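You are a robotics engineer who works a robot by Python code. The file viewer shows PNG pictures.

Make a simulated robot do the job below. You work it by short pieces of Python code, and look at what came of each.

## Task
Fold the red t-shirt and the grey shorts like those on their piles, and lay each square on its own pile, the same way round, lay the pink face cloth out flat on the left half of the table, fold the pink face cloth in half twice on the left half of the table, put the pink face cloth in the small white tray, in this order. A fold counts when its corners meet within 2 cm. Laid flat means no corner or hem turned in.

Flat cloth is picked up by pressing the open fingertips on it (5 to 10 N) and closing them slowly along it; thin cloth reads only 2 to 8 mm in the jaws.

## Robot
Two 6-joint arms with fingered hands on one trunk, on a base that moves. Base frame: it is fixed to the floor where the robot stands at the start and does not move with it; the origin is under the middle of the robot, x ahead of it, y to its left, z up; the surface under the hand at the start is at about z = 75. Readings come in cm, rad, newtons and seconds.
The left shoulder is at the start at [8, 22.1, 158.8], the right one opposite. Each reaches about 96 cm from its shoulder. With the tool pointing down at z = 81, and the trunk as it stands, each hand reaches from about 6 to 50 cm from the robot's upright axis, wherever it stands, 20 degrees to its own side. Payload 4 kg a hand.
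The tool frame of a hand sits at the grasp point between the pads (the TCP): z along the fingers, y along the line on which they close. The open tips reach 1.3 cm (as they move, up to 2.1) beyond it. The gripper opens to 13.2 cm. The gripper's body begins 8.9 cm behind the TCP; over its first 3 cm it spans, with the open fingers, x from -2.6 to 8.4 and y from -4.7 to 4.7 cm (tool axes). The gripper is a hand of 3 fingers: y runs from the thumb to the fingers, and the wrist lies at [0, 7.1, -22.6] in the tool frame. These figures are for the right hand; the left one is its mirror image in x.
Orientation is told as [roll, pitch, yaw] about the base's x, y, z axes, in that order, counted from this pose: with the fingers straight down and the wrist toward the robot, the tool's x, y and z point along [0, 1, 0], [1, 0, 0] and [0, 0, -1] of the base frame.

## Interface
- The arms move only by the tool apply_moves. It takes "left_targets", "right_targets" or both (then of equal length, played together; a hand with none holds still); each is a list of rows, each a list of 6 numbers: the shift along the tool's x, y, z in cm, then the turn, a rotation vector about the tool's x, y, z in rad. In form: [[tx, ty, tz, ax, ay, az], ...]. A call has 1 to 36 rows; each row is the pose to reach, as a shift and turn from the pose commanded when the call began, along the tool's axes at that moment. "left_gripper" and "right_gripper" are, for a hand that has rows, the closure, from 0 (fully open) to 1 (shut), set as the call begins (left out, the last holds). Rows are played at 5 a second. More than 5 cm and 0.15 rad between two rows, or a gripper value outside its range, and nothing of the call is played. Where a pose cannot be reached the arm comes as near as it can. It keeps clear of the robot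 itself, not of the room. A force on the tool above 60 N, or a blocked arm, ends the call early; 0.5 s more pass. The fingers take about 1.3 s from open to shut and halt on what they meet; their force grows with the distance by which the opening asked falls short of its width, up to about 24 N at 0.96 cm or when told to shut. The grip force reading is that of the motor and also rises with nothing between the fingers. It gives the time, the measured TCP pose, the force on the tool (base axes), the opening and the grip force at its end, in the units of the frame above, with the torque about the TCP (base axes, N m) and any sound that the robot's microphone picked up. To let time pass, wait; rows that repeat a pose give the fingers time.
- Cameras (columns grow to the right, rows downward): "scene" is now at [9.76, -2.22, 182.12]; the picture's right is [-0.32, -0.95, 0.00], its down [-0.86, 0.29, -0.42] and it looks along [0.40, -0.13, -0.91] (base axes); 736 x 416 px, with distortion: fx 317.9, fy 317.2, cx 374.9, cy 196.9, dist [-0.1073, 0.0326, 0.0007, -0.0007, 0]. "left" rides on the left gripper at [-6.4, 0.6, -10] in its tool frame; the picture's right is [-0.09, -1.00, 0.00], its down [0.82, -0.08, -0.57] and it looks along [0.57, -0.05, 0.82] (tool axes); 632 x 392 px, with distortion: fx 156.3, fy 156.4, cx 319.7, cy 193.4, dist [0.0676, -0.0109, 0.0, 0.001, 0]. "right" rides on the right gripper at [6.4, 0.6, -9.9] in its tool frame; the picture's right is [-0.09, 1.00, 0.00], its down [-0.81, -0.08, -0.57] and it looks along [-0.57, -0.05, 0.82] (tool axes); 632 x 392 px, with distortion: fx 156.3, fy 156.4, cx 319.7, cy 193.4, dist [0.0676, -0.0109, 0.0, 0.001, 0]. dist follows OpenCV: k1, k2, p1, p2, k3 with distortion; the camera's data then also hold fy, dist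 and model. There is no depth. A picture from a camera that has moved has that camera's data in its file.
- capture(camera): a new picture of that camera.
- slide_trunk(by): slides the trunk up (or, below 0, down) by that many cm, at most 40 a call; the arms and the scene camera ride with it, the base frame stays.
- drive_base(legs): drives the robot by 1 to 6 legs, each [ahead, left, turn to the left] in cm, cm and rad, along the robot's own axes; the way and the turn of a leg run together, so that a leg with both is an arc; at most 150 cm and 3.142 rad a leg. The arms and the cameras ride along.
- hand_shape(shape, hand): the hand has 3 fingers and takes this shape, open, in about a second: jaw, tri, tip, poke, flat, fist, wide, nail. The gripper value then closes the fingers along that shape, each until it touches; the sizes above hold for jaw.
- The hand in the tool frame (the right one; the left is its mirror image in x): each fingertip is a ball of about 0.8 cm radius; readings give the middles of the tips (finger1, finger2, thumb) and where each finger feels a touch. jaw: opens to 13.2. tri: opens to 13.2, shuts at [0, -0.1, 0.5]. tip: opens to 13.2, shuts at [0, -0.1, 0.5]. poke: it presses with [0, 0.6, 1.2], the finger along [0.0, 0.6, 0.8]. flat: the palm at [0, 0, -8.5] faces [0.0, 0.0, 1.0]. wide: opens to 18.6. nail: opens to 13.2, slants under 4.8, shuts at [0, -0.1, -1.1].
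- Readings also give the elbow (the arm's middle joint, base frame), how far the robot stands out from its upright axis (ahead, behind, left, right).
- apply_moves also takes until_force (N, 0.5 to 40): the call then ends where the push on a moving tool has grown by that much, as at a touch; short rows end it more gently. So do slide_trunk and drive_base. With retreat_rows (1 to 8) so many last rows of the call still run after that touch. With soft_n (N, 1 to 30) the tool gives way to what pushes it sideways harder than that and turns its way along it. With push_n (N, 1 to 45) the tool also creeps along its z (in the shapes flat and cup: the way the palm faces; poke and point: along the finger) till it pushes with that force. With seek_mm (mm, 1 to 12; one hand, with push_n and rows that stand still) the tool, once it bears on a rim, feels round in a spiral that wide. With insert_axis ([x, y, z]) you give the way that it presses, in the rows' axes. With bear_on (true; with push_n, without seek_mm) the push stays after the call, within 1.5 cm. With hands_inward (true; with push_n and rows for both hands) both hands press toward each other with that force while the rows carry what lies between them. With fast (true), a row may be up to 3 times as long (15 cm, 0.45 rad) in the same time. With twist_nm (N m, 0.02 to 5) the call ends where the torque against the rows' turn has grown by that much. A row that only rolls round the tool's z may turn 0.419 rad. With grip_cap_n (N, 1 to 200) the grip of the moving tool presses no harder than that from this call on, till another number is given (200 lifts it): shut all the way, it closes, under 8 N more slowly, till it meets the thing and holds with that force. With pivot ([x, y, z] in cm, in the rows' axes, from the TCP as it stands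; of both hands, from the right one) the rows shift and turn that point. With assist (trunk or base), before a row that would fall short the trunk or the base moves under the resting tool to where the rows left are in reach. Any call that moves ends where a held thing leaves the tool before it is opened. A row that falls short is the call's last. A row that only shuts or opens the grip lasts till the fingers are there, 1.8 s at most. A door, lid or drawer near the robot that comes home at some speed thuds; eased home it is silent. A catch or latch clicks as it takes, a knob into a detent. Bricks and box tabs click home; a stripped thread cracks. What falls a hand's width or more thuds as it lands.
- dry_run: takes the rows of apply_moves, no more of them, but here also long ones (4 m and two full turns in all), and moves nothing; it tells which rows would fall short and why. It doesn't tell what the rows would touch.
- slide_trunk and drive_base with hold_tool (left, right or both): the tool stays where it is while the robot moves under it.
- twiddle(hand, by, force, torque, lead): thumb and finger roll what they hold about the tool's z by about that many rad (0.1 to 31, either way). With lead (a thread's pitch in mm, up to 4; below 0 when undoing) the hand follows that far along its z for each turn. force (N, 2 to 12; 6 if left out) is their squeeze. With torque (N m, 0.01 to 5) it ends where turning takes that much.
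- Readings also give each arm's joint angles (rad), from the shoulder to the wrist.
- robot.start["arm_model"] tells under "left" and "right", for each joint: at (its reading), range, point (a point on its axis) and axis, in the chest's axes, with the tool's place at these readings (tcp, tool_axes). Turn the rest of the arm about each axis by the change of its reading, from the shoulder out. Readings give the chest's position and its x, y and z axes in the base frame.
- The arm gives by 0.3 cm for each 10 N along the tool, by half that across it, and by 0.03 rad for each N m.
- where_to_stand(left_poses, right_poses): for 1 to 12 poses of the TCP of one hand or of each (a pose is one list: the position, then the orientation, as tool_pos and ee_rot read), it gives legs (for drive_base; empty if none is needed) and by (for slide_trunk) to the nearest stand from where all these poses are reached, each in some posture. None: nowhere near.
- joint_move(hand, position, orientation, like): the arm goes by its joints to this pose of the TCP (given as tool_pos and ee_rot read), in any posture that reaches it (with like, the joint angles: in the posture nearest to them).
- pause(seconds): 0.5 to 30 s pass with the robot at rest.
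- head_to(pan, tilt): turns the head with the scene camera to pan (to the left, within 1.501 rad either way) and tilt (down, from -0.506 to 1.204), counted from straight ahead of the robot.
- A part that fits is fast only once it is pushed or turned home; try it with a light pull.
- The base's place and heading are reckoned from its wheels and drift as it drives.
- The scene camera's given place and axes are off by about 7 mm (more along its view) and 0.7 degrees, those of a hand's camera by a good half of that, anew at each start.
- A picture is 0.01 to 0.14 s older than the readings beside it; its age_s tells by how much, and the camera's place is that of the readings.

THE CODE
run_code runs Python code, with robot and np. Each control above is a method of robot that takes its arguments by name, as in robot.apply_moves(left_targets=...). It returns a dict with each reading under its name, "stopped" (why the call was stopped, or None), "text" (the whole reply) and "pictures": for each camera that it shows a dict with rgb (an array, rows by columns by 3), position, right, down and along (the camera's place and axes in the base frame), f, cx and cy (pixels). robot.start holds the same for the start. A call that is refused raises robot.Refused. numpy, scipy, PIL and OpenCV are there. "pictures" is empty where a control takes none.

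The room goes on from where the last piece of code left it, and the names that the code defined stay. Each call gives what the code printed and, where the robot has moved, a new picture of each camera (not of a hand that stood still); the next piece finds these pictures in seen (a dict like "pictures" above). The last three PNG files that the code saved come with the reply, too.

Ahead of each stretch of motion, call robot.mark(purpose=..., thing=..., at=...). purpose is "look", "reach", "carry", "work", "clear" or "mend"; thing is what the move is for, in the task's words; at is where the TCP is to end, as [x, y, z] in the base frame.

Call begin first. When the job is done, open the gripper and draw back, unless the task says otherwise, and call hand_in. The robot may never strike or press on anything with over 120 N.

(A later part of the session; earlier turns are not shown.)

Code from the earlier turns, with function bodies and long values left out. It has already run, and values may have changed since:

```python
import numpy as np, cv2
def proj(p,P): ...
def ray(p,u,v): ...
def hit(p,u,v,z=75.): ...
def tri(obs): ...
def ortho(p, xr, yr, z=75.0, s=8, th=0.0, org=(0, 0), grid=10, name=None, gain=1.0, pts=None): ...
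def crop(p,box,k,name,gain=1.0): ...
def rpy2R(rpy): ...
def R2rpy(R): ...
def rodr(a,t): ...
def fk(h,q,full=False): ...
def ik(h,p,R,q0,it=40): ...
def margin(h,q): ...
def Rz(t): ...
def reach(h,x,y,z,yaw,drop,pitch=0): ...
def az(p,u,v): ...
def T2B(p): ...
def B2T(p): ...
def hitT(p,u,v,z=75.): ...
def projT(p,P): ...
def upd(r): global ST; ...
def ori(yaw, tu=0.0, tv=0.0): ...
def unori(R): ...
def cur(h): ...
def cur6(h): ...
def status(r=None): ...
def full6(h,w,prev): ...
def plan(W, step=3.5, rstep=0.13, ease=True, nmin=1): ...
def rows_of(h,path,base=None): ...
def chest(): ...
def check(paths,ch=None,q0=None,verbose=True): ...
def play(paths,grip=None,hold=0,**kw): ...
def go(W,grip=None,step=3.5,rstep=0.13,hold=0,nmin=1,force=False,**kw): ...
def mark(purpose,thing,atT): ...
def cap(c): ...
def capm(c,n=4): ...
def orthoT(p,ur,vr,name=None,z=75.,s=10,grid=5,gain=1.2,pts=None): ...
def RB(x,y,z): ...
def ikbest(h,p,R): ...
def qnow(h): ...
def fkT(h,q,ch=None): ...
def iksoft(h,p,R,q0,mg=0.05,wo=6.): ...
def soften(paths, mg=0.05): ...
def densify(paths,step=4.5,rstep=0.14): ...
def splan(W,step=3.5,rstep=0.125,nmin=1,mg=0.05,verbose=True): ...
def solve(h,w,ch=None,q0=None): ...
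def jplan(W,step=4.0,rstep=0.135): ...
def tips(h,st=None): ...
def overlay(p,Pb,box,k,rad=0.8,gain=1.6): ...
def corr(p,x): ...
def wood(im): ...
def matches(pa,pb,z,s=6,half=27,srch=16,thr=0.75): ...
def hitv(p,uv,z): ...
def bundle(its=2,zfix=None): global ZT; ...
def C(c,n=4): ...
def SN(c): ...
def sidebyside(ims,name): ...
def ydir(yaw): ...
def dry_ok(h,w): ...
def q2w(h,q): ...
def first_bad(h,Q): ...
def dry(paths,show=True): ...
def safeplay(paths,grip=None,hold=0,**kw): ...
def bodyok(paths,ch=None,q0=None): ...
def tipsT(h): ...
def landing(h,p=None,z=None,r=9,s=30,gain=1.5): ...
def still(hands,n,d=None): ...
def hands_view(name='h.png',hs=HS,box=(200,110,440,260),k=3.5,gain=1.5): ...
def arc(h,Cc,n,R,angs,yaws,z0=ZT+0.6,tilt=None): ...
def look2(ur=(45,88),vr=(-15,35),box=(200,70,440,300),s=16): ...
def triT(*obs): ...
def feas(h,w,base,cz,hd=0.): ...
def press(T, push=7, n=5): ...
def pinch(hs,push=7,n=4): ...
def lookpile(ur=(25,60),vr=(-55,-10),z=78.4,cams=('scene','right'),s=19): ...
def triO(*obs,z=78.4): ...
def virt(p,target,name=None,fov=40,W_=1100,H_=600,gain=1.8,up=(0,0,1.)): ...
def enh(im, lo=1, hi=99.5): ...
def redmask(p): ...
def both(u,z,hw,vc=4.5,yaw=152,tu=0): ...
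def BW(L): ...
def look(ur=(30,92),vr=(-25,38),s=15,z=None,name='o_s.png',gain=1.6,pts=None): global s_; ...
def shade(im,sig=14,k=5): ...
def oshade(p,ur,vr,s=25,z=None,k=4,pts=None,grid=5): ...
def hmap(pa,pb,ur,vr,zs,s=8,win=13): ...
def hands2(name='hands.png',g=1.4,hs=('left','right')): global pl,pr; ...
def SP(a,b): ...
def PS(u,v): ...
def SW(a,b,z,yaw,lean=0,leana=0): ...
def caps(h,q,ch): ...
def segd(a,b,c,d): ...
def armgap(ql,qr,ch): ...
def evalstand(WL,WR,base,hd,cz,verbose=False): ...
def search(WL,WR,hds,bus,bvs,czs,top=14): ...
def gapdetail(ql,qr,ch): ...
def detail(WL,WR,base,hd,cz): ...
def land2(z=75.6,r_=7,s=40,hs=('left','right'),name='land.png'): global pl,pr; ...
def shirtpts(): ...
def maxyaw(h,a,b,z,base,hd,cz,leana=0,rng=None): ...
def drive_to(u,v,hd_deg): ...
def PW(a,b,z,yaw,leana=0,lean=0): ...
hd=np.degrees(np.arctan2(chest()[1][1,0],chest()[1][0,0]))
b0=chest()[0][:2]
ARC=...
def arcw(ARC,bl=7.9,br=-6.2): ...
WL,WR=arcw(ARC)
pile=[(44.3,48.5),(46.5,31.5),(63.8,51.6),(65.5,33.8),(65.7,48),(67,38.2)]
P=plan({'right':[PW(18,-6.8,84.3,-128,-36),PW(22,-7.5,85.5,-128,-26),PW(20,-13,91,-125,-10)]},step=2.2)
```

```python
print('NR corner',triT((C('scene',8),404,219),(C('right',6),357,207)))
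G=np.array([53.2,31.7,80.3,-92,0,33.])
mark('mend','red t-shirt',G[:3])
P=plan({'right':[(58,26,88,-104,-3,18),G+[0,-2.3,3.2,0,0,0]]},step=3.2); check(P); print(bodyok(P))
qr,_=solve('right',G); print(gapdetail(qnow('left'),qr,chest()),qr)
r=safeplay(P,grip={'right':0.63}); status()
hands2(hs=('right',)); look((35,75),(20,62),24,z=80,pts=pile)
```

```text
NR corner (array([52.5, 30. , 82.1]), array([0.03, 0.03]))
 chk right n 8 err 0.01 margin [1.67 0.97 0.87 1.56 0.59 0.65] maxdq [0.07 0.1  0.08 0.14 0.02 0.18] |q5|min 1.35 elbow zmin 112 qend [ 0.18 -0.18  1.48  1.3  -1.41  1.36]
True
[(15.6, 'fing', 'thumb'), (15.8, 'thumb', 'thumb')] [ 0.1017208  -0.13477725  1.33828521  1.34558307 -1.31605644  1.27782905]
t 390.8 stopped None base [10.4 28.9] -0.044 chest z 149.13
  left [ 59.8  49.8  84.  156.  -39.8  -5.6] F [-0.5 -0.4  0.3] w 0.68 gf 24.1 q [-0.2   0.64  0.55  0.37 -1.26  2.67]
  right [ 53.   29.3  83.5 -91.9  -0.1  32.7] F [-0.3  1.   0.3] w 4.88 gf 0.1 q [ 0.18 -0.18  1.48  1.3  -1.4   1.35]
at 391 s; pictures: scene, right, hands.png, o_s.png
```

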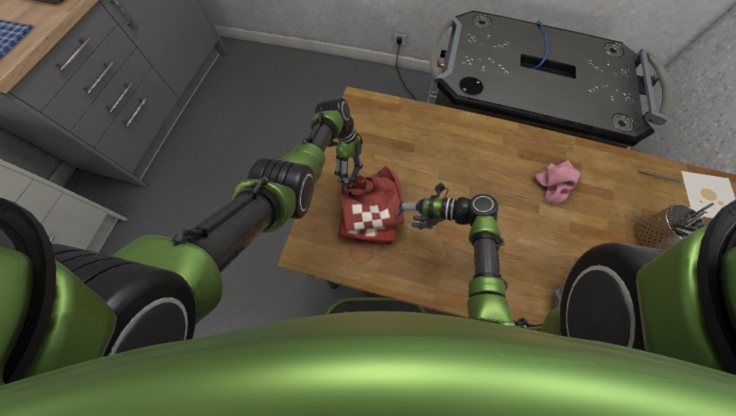

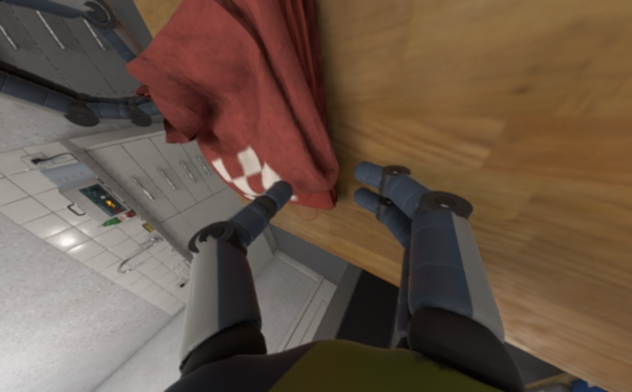

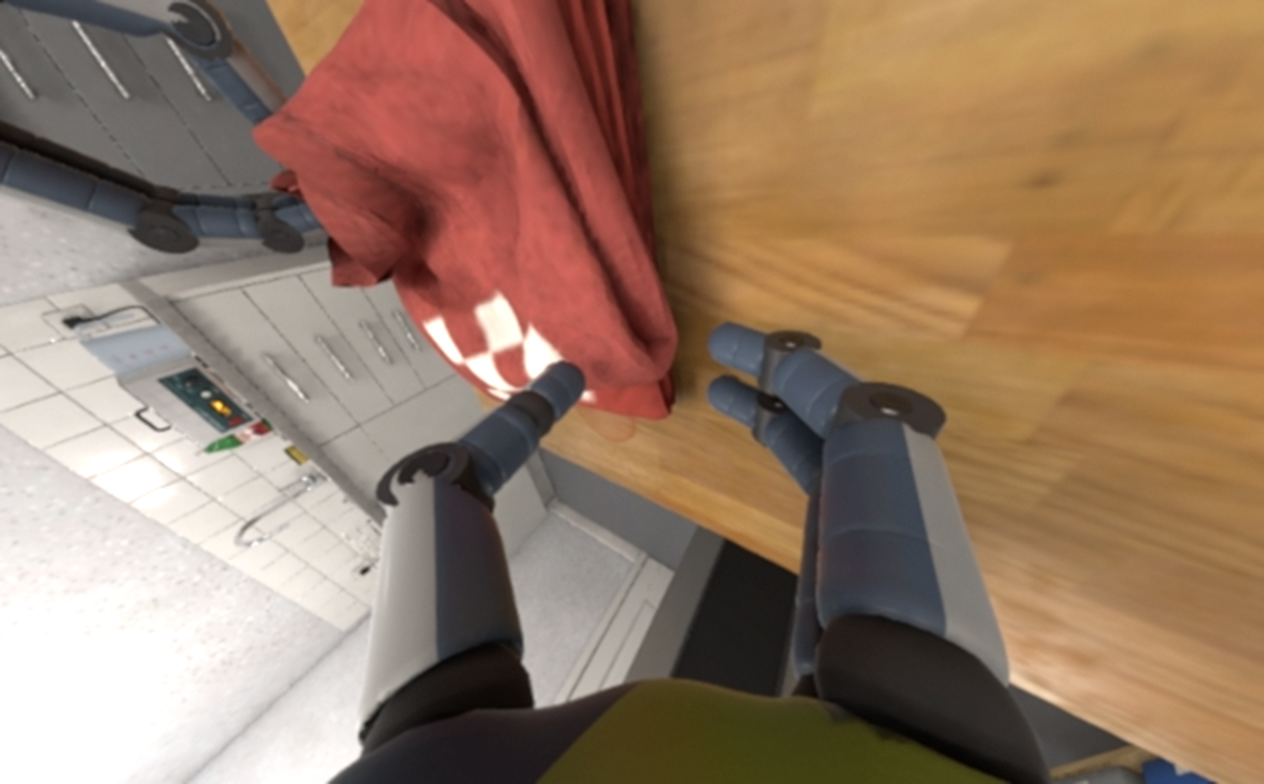

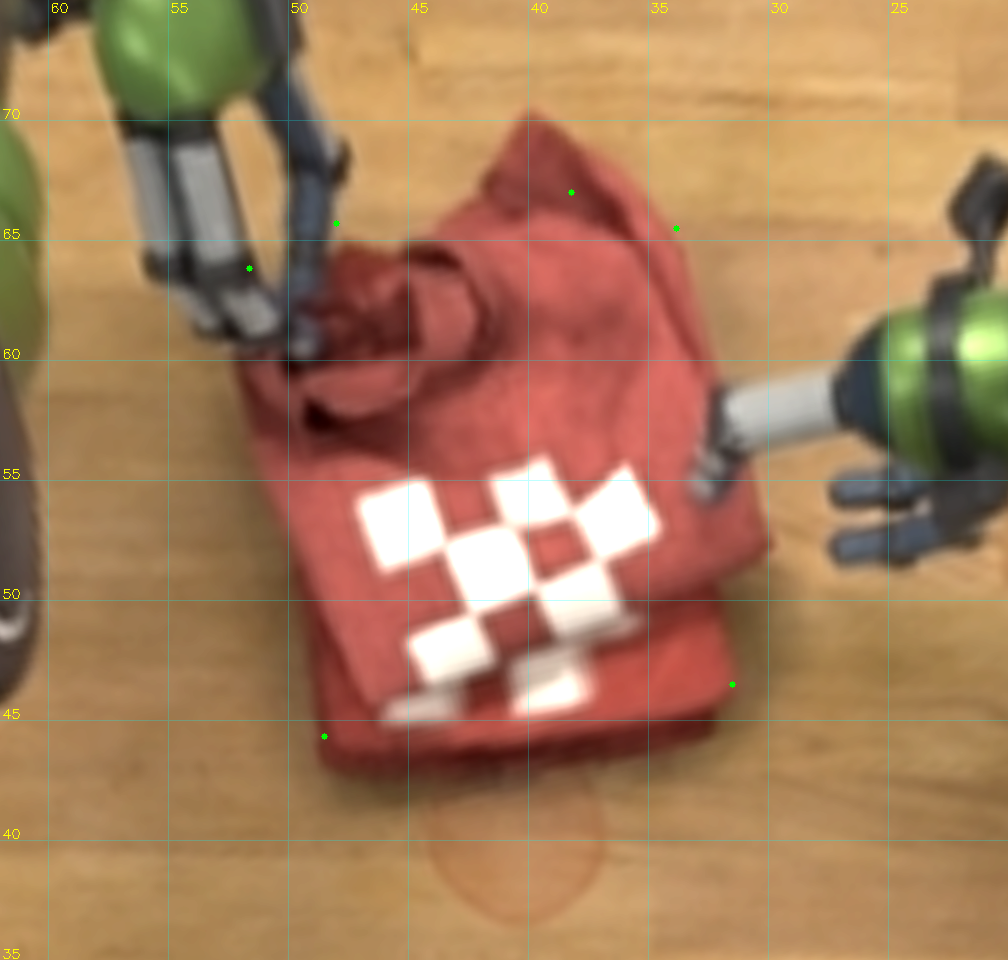

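```python
G=np.array([53.1,31.9,80.5,-92,0,33.])
P=plan({'right':[G]},step=1.6); r=safeplay(P); status()
r=upd(robot.apply_moves(**still(['right'],5),right_gripper=1.0,grip_cap_n=7)); status()
r=upd(robot.apply_moves(**still(['right'],1),right_gripper=1.0,grip_cap_n=200)); status()
L6=cur6('left')
P=plan({'left':[L6+[-0.1,-0.1,0.3,0,0,0],L6+[-0.4,-0.9,0.3,0,0,0]],'right':[G+[-0.6,0,1.6,0,0,0],G+[-5.2,1.0,1.4,-11,0,0]]},step=1.5); check(P); r=safeplay(P); status()
hands2(); look((35,75),(20,62),24,z=80,pts=pile)
```

```text
t 391.9 stopped None base [10.4 28.9] -0.044 chest z 149.13
  left [ 59.8  49.8  84.  156.  -39.8  -5.6] F [ 0.8  0.1 -1. ] w 0.68 gf 23.5 q [-0.2   0.64  0.55  0.37 -1.26  2.67]
  right [ 53.2  31.8  80.7 -92.   -0.   32.7] F [-0.1 -0.2  0.2] w 4.88 gf 0.1 q [ 0.09 -0.14  1.35  1.34 -1.31  1.28]
t 393.9 stopped None base [10.4 28.9] -0.044 chest z 149.13
  left [ 59.7  49.8  84.  156.  -39.8  -5.6] F [-0.   0.1  0.3] w 0.68 gf 24.2 q [-0.2   0.64  0.54  0.37 -1.26  2.67]
  right [ 53.1  31.7  80.6 -91.8  -0.1  32.7] F [ 0.4 -2.8  3.3] w 0.36 gf 0.0 q [ 0.1  -0.14  1.35  1.34 -1.31  1.28]
   right_touch [None, [-1.62, 1.0, 1.47], None]
t 394.8 stopped None base [10.4 28.9] -0.044 chest z 149.13
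  left [ 59.7  49.9  84.  156.  -39.8  -5.6] F [0.2 0.9 0. ] w 0.68 gf 24.0 q [-0.2   0.65  0.54  0.37 -1.25  2.67]
  right [ 53.1  31.8  80.6 -91.8  -0.1  32.7] F [0.9 0.1 2.9] w 0.0 gf 24.2 q [ 0.09 -0.14  1.35  1.34 -1.31  1.28]
 chk left n 6 err 0.02 margin [1.66 1.54 0.56 2.49 0.7  0.29] maxdq [0.   0.02 0.05 0.   0.03 0.01] |q5|min 1.25 elbow zmin 120 qend [-0.21  0.6   0.65  0.37 -1.31  2.71]
 chk right n 6 err 0.01 margin [1.77 0.84 1.02 1.47 0.69 1.53] maxdq [0.03 0.04 0.05 0.02 0.07 0.04] |q5|min 1.11 elbow zmin 112 qend [ 0.   -0.31  1.55  1.39 -1.11  1.47]
t 396.9 stopped None base [10.4 28.9] -0.044 chest z 149.13
  left [ 59.4  49.1  84.2 155.9 -39.7  -5.5] F [-0.7  0.5 -0.1] w 0.68 gf 23.5 q [-0.21  0.61  0.61  0.37 -1.29  2.7 ]
  right [  47.9   33.    81.8 -103.1    0.3   33.5] F [ 0.5  0.  -0.1] w 0.0 gf 10.8 q [ 0.   -0.31  1.53  1.41 -1.1   1.44]
at 397 s; pictures: scene, right, left, hands.png, o_s.png
```

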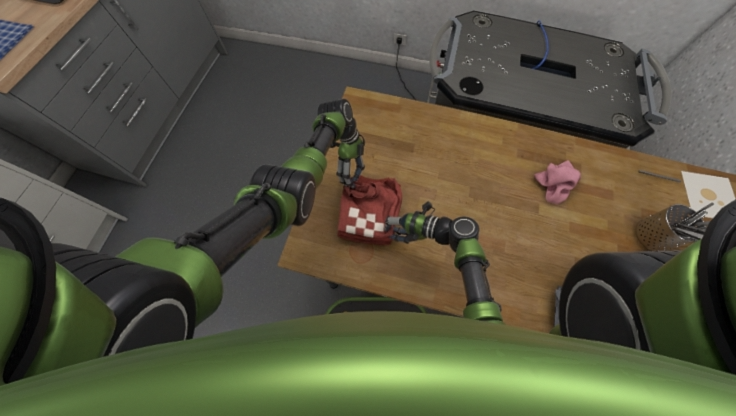

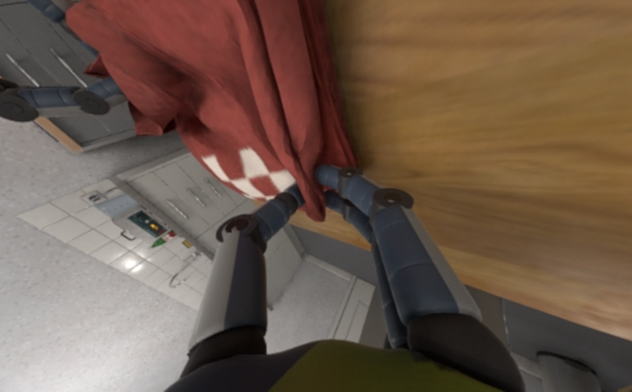

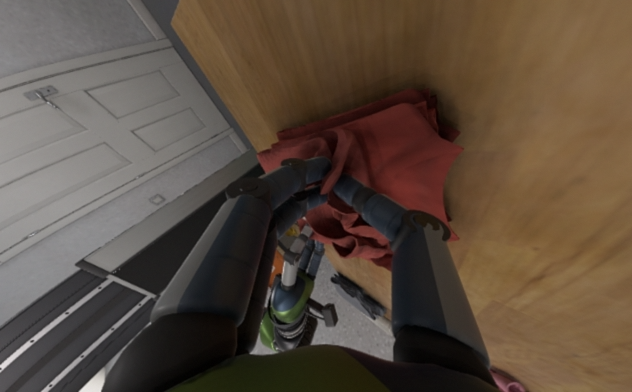

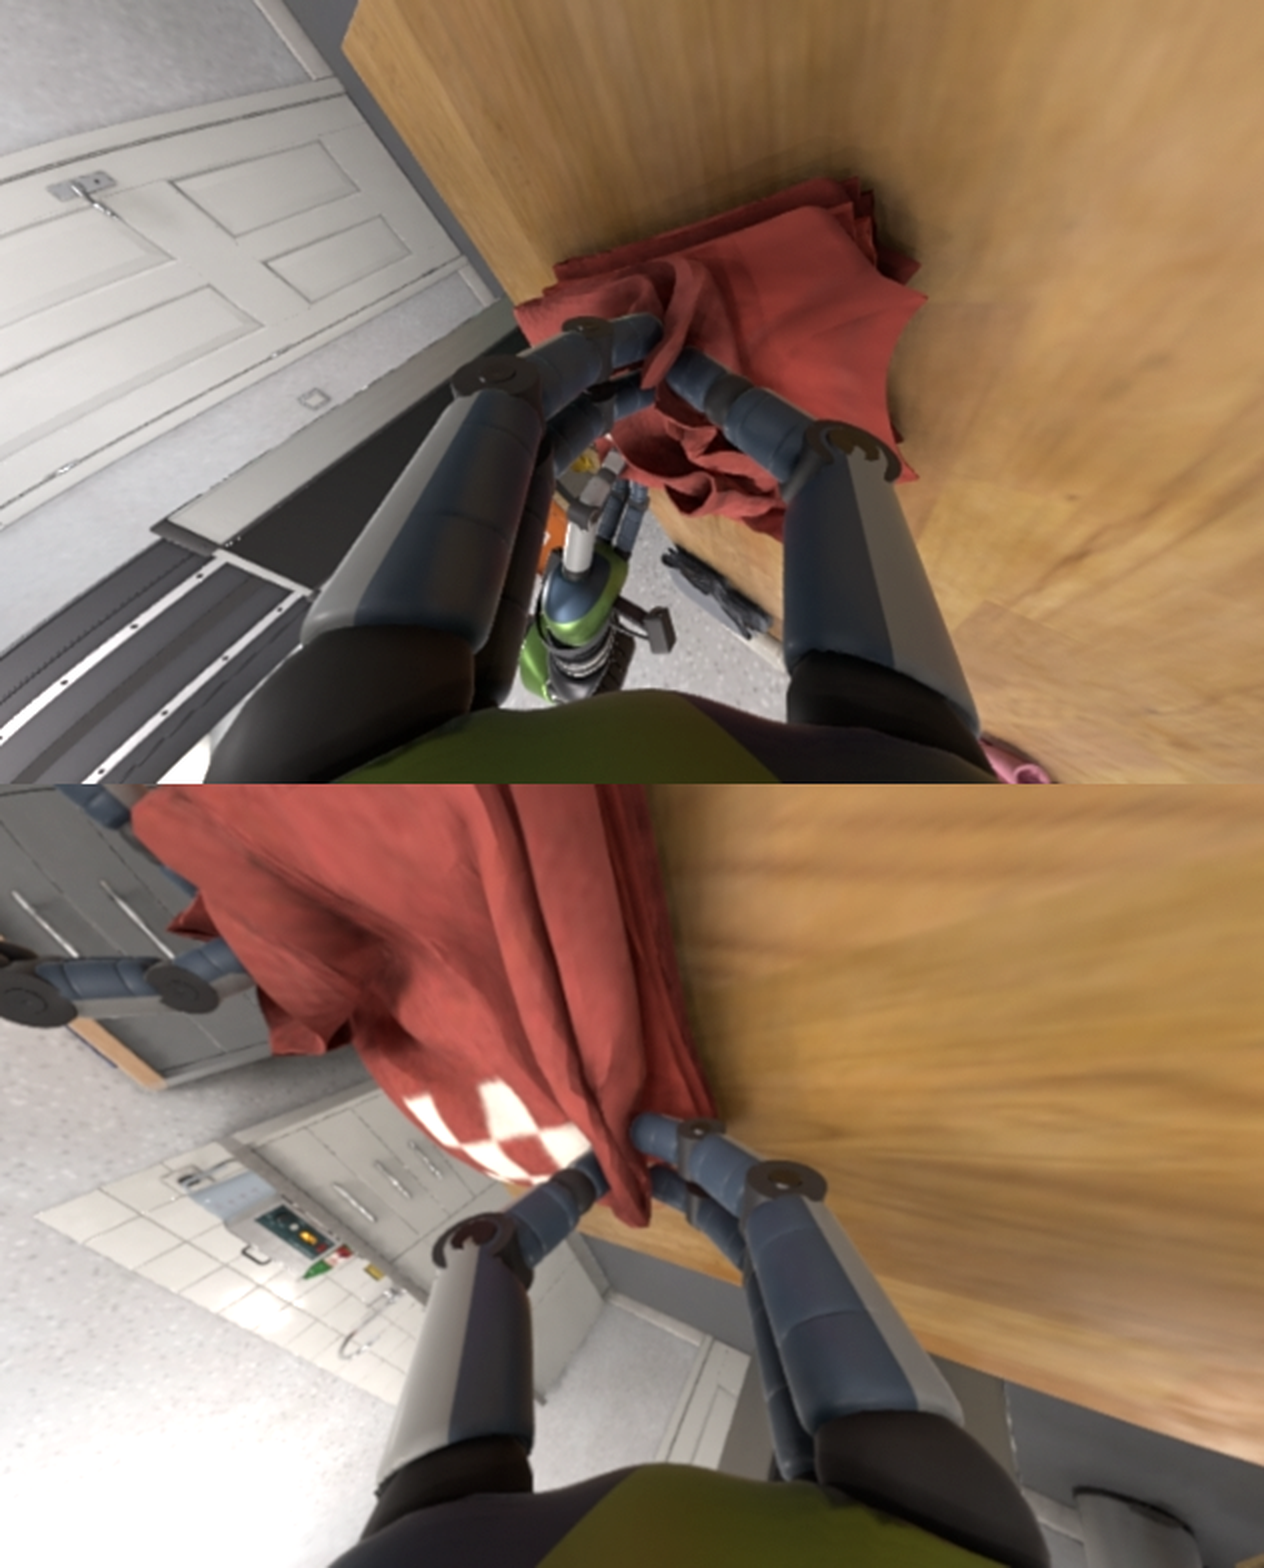

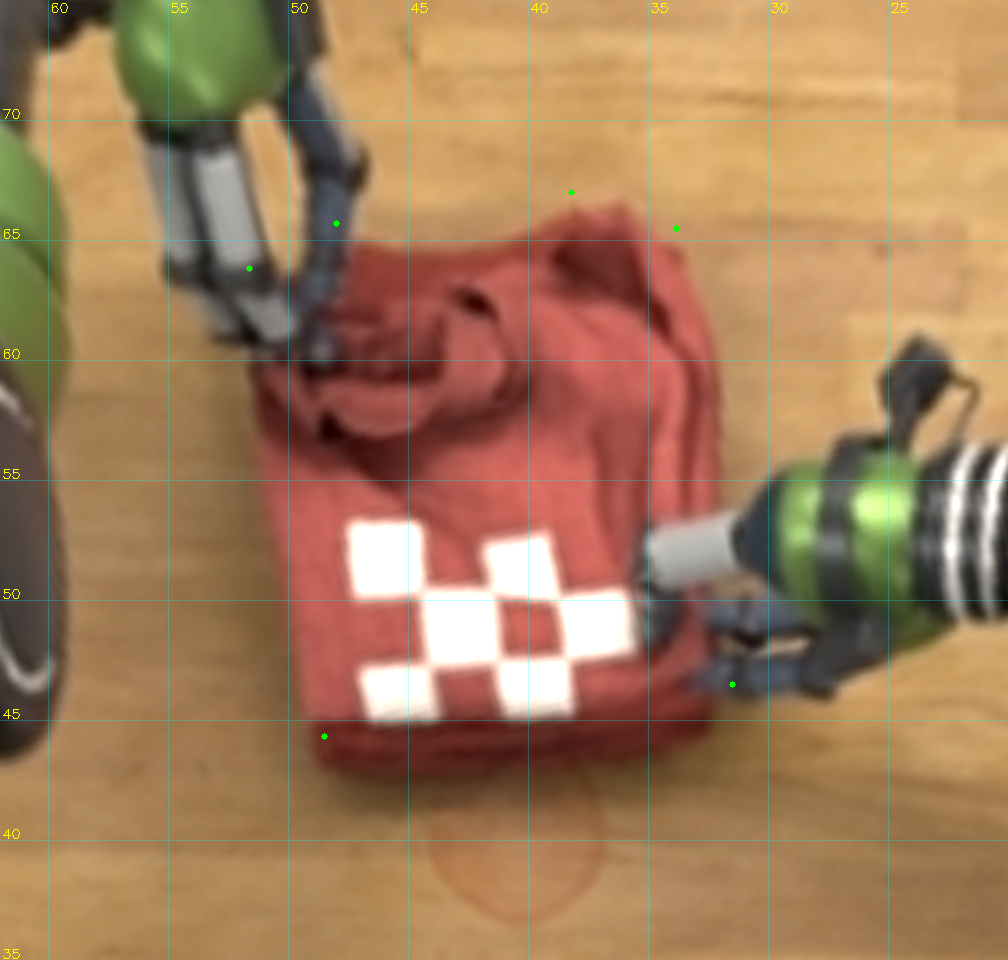

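```python
L6=cur6('left'); R6=cur6('right')
P=plan({'left':[L6+[1.3,0.3,-0.4,0,0,0]],'right':[R6+[1.5,-0.3,-0.5,2,0,0]]},step=1.2); check(P); r=safeplay(P)
mark('clear','red t-shirt',PW(19,13,91,0)[:3])
r=upd(robot.apply_moves(**still(['left'],1),left_gripper=0.62))
P=plan({'left':[PW(19,7.5,84.2,148,-30),PW(22.5,8.0,85.3,147,-16),PW(19,14,91,140,0)]},step=2.2); check(P); print(bodyok(P)); r=safeplay(P); status()
hands2(); look((35,75),(20,62),24,z=81,pts=pile)
```

```text
chk left n 2 err 0.00 margin [1.66 1.43 0.35 2.48 0.75 0.32] maxdq [0.   0.07 0.15 0.01 0.07 0.03] |q5|min 1.19 elbow zmin 122 qend [-0.2   0.73  0.38  0.38 -1.19  2.65]
 chk right n 2 err 0.02 margin [1.84 0.86 1.05 1.46 0.85 1.57] maxdq [0.02 0.02 0.03 0.01 0.03 0.02] |q5|min 1.10 elbow zmin 112 qend [ 0.03 -0.27  1.49  1.39 -1.15  1.42]
 chk left n 10 err 0.01 margin [1.66 1.3  0.49 2.38 0.8  0.34] maxdq [0.03 0.1  0.2  0.03 0.06 0.07] |q5|min 1.10 elbow zmin 113 qend [-0.06  0.15  1.57  0.49 -1.21  2.34]
True
t 402.5 stopped None base [10.4 28.9] -0.044 chest z 149.24
  left [ 62.1  56.2  91.1 147.4   0.1   0. ] F [-0.8 -0.4 -1.5] w 5.01 gf 0.1 q [-0.06  0.15  1.56  0.49 -1.21  2.33]
  right [  49.5   32.6   81.6 -101.2    0.2   33.2] F [ 0.2 -0.1  0.1] w 0.0 gf 10.8 q [ 0.03 -0.26  1.48  1.39 -1.15  1.42]
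at 402 s; pictures: scene, right, left, hands.png, o_s.png
```

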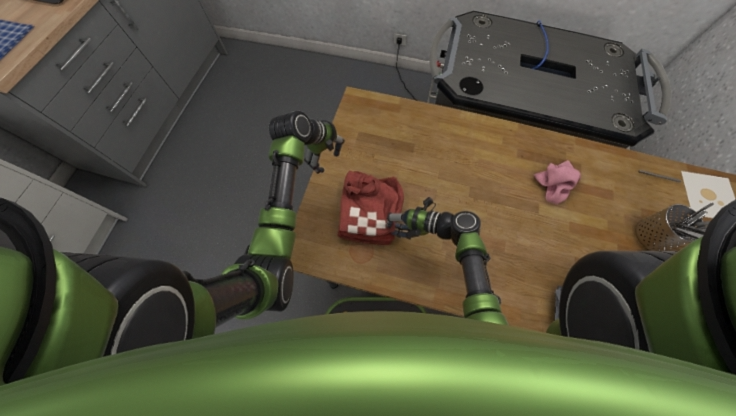

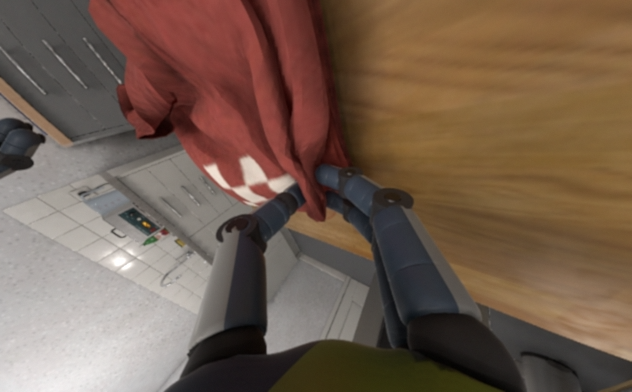

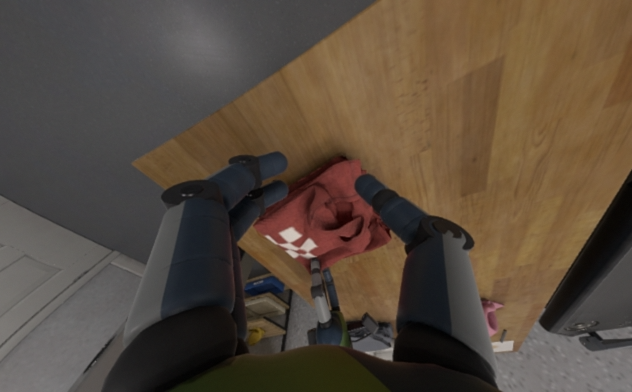

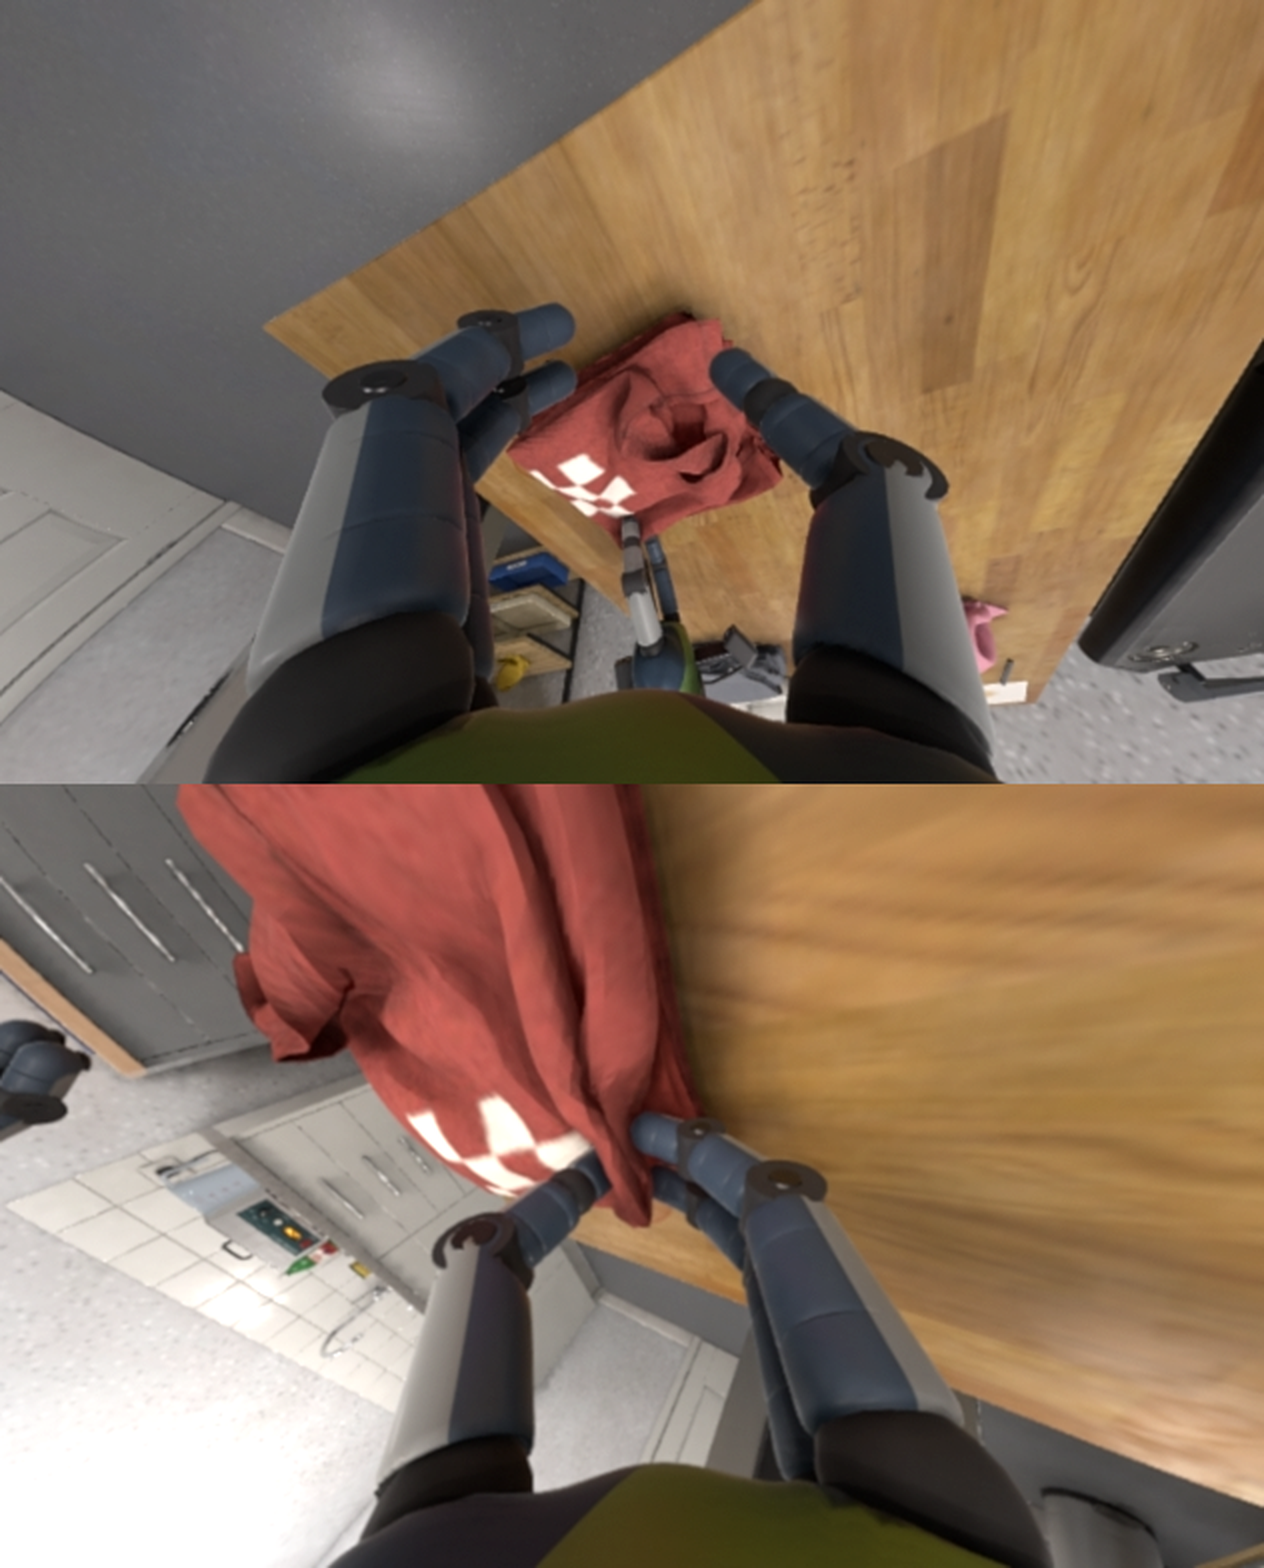

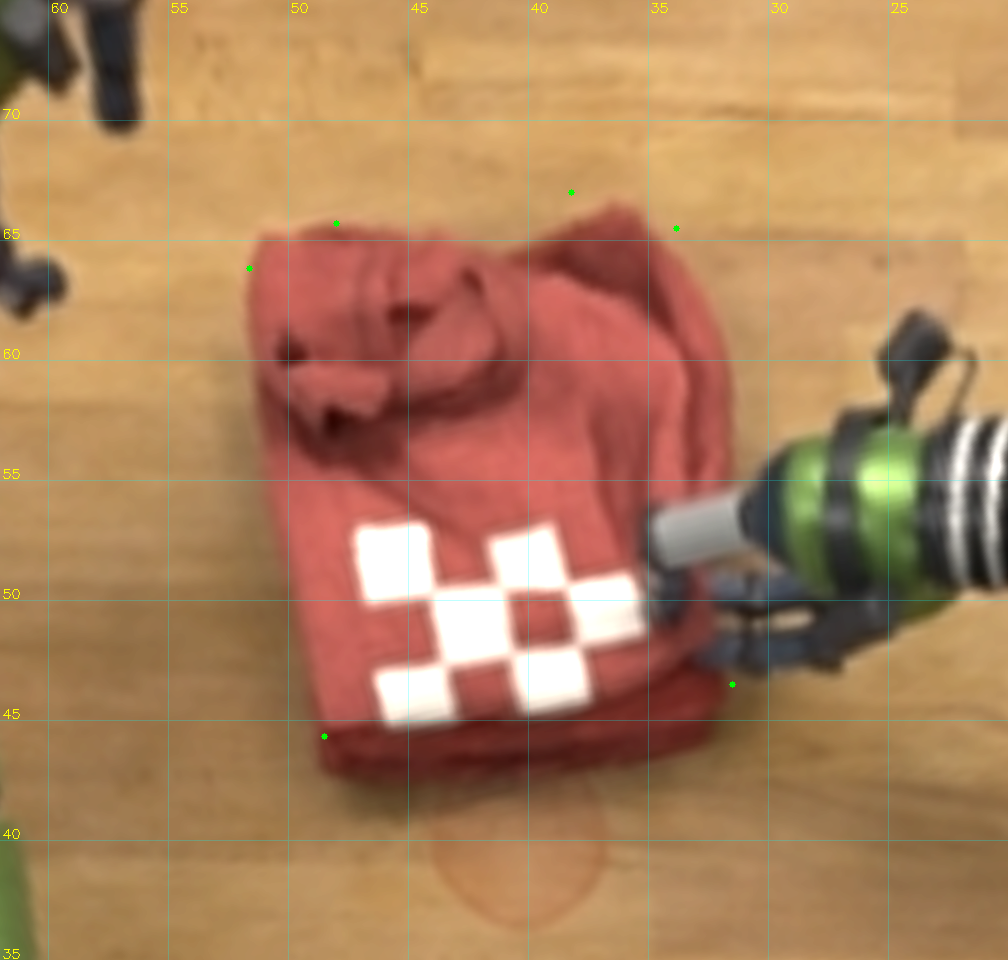

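```python
pr=C('right',10); pl=C('left',10); s_=C('scene',14)
crop(s_,(330,160,415,250),12,'b.png',gain=2.0)
crop(pl,(250,145,400,275),8,'c.png',gain=1.8)
crop(pr,(70,0,350,230),4,'a.png',gain=1.8)
```

```text
at 402 s; pictures: b.png, c.png, a.png
```

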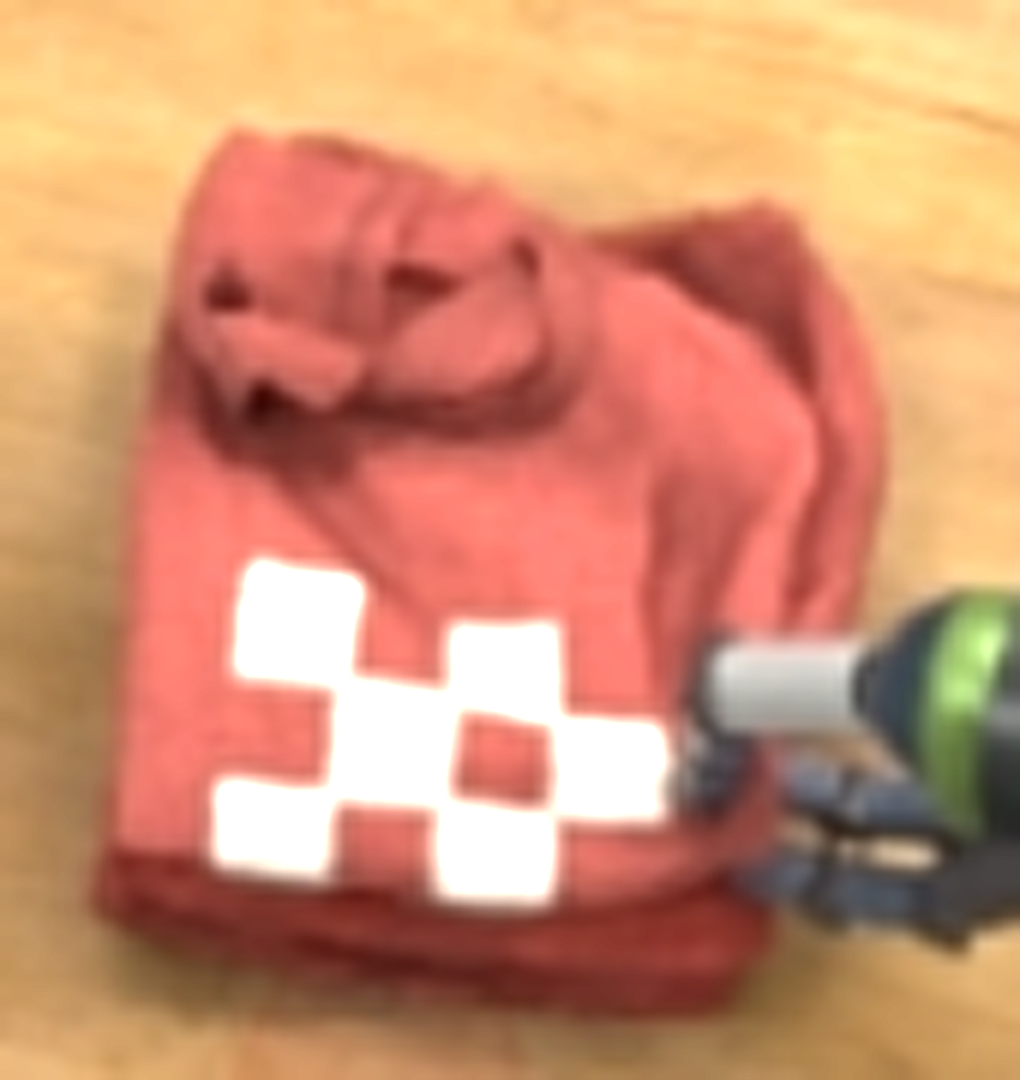

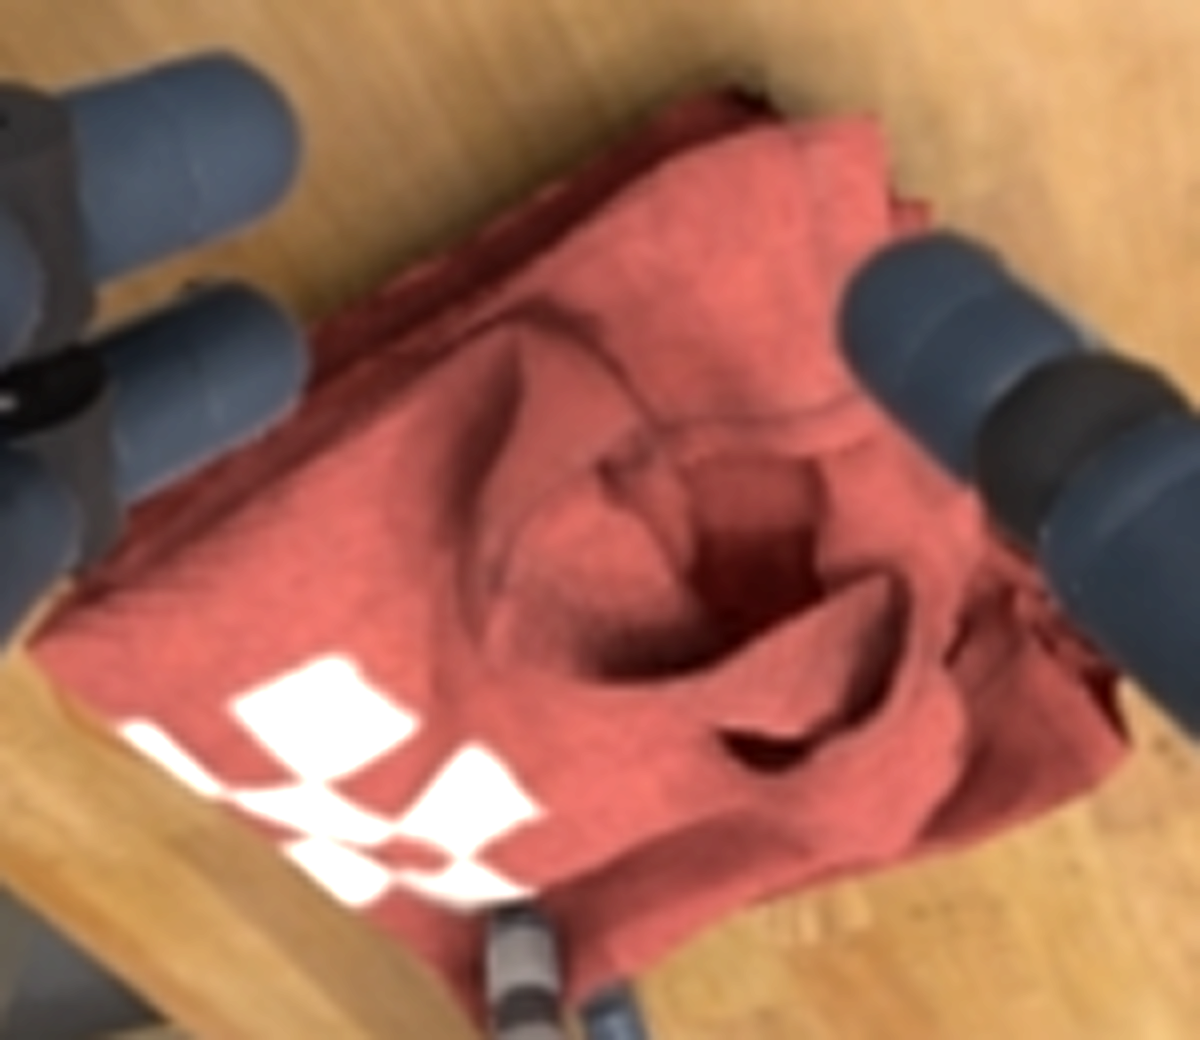

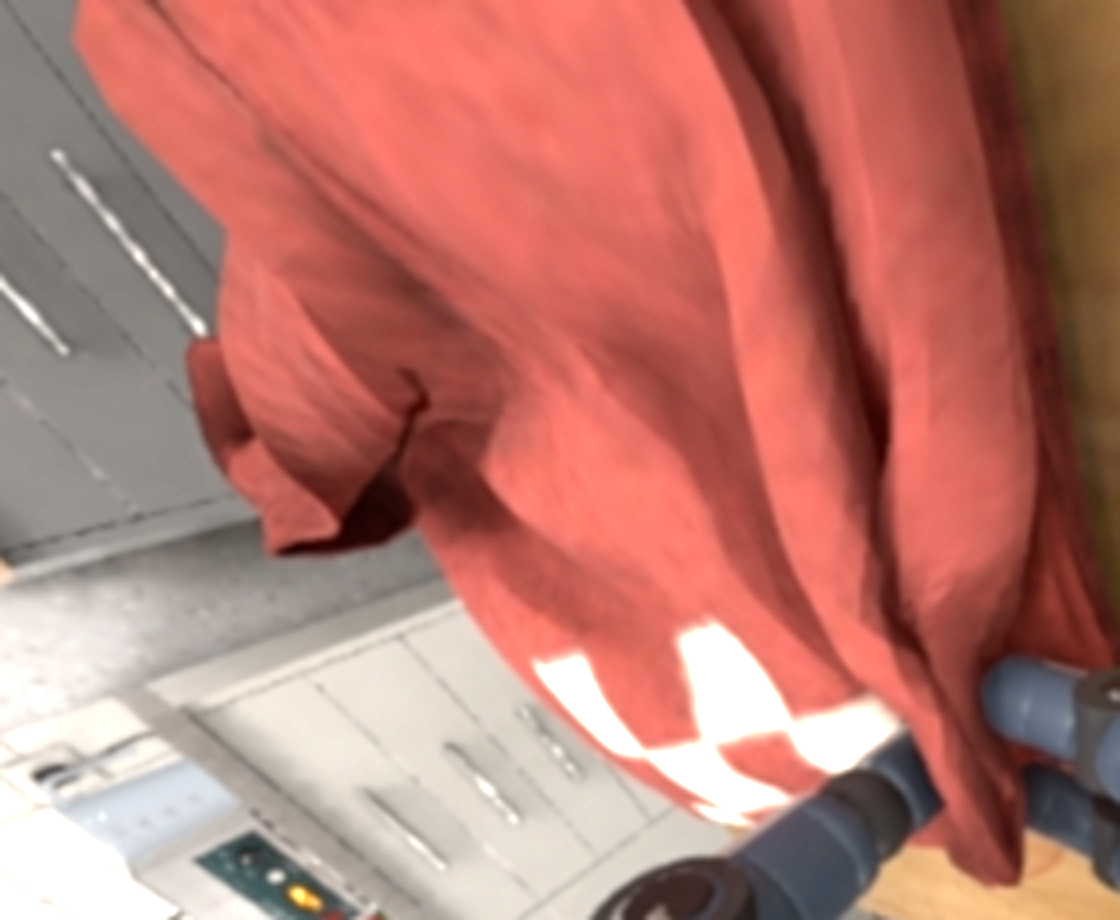

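```python
S=lambda x,y:(s_,330+x/12-0.5,160+y/12-0.5); Lc=lambda x,y:(pl,250+x/8-0.5,145+y/8-0.5); Rc_=lambda x,y:(pr,70+x/4-0.5,y/4-0.5)
for nm,obs in [('tipA',(S(340,405),Rc_(270,550))),('tipB',(S(255,400),Rc_(270,550))),('tipC',(S(340,405),Lc(490,650))),('tipD',(S(255,400),Lc(490,650))),('tipE',(Rc_(270,550),Lc(490,650))),
  ('loop',(S(215,320),Rc_(190,345))),('loop2',(S(215,320),Lc(600,470))),('loop3',(S(215,320),Lc(520,320))),
  ('neckR',(S(530,250),Lc(900,575),Rc_(78,30))),('collar',(S(500,390),Lc(770,765))),('hemL',(S(240,130),Lc(880,120))),('hemR',(S(780,205),Lc(1125,745))),('NL',(S(120,850),Lc(25,650))),('shR',(S(815,440),Lc(915,840)))]:
    print(nm,triT(*obs))
```

```text
tipA (array([56. , 45.3, 86. ]), array([0.24, 0.24]))
tipB (array([55.9, 47.5, 85.6]), array([0.36, 0.36]))
tipC (array([55.9, 45.9, 84.4]), array([0.64, 0.64]))
tipD (array([55.9, 47.4, 85.2]), array([0.21, 0.21]))
tipE (array([56.3, 47.7, 85.7]), array([0.02, 0.02]))
loop (array([59.3, 49.5, 83.6]), array([0.88, 0.88]))
loop2 (array([58.8, 49.2, 83.5]), array([0.47, 0.47]))
loop3 (array([59. , 50.5, 81. ]), array([0.68, 0.68]))
neckR (array([62.7, 42.7, 83.2]), array([0.73, 0.72, 0.71]))
collar (array([58.5, 41.4, 84.3]), array([0.69, 0.69]))
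hemL (array([65.9, 51.1, 79.8]), array([0.06, 0.06]))
hemR (array([65.7, 35.9, 82.6]), array([0.03, 0.03]))
NL (array([44.5, 48.4, 81.2]), array([0.09, 0.09]))
shR (array([60. , 33.4, 81.6]), array([0.36, 0.36]))
at 402 s; pictures: none, as the robot has not moved
```

```python
mark('mend','red t-shirt',[56.5,47.5,85.2])
P=plan({'left':[(57.5,49.5,90,156,0,0),(56.5,47.5,88,160,0,0),(56.5,47.5,85.2,160,0,0)]},step=2.6); check(P); print(bodyok(P))
ql,_=solve('left',P['left'][-1]); print(gapdetail(ql,qnow('right'),chest()))
r=safeplay(P,grip={'left':0.72}); status()
hands2()
```

```text
chk left n 8 err 0.01 margin [1.56 1.11 0.84 2.39 0.81 0.21] maxdq [0.06 0.04 0.05 0.07 0.07 0.11] |q5|min 0.92 elbow zmin 112 qend [-0.3  -0.03  1.61  0.23 -0.92  2.78]
True
[(11.1, 'body', 'thumb'), (12.1, 'body', 'body')]
t 404.5 stopped None base [10.4 28.9] -0.044 chest z 149.24
  left [ 56.7  47.5  85.1 159.9   0.1   0.3] F [-0.2 -0.1 -0.1] w 3.63 gf 0.1 q [-0.3  -0.03  1.6   0.23 -0.9   2.76]
  right [  49.6   32.6   81.6 -101.2    0.2   33.2] F [-0.9  0.6  0.7] w 0.0 gf 10.8 q [ 0.03 -0.26  1.48  1.39 -1.15  1.42]
at 404 s; pictures: scene, left, hands.png
```

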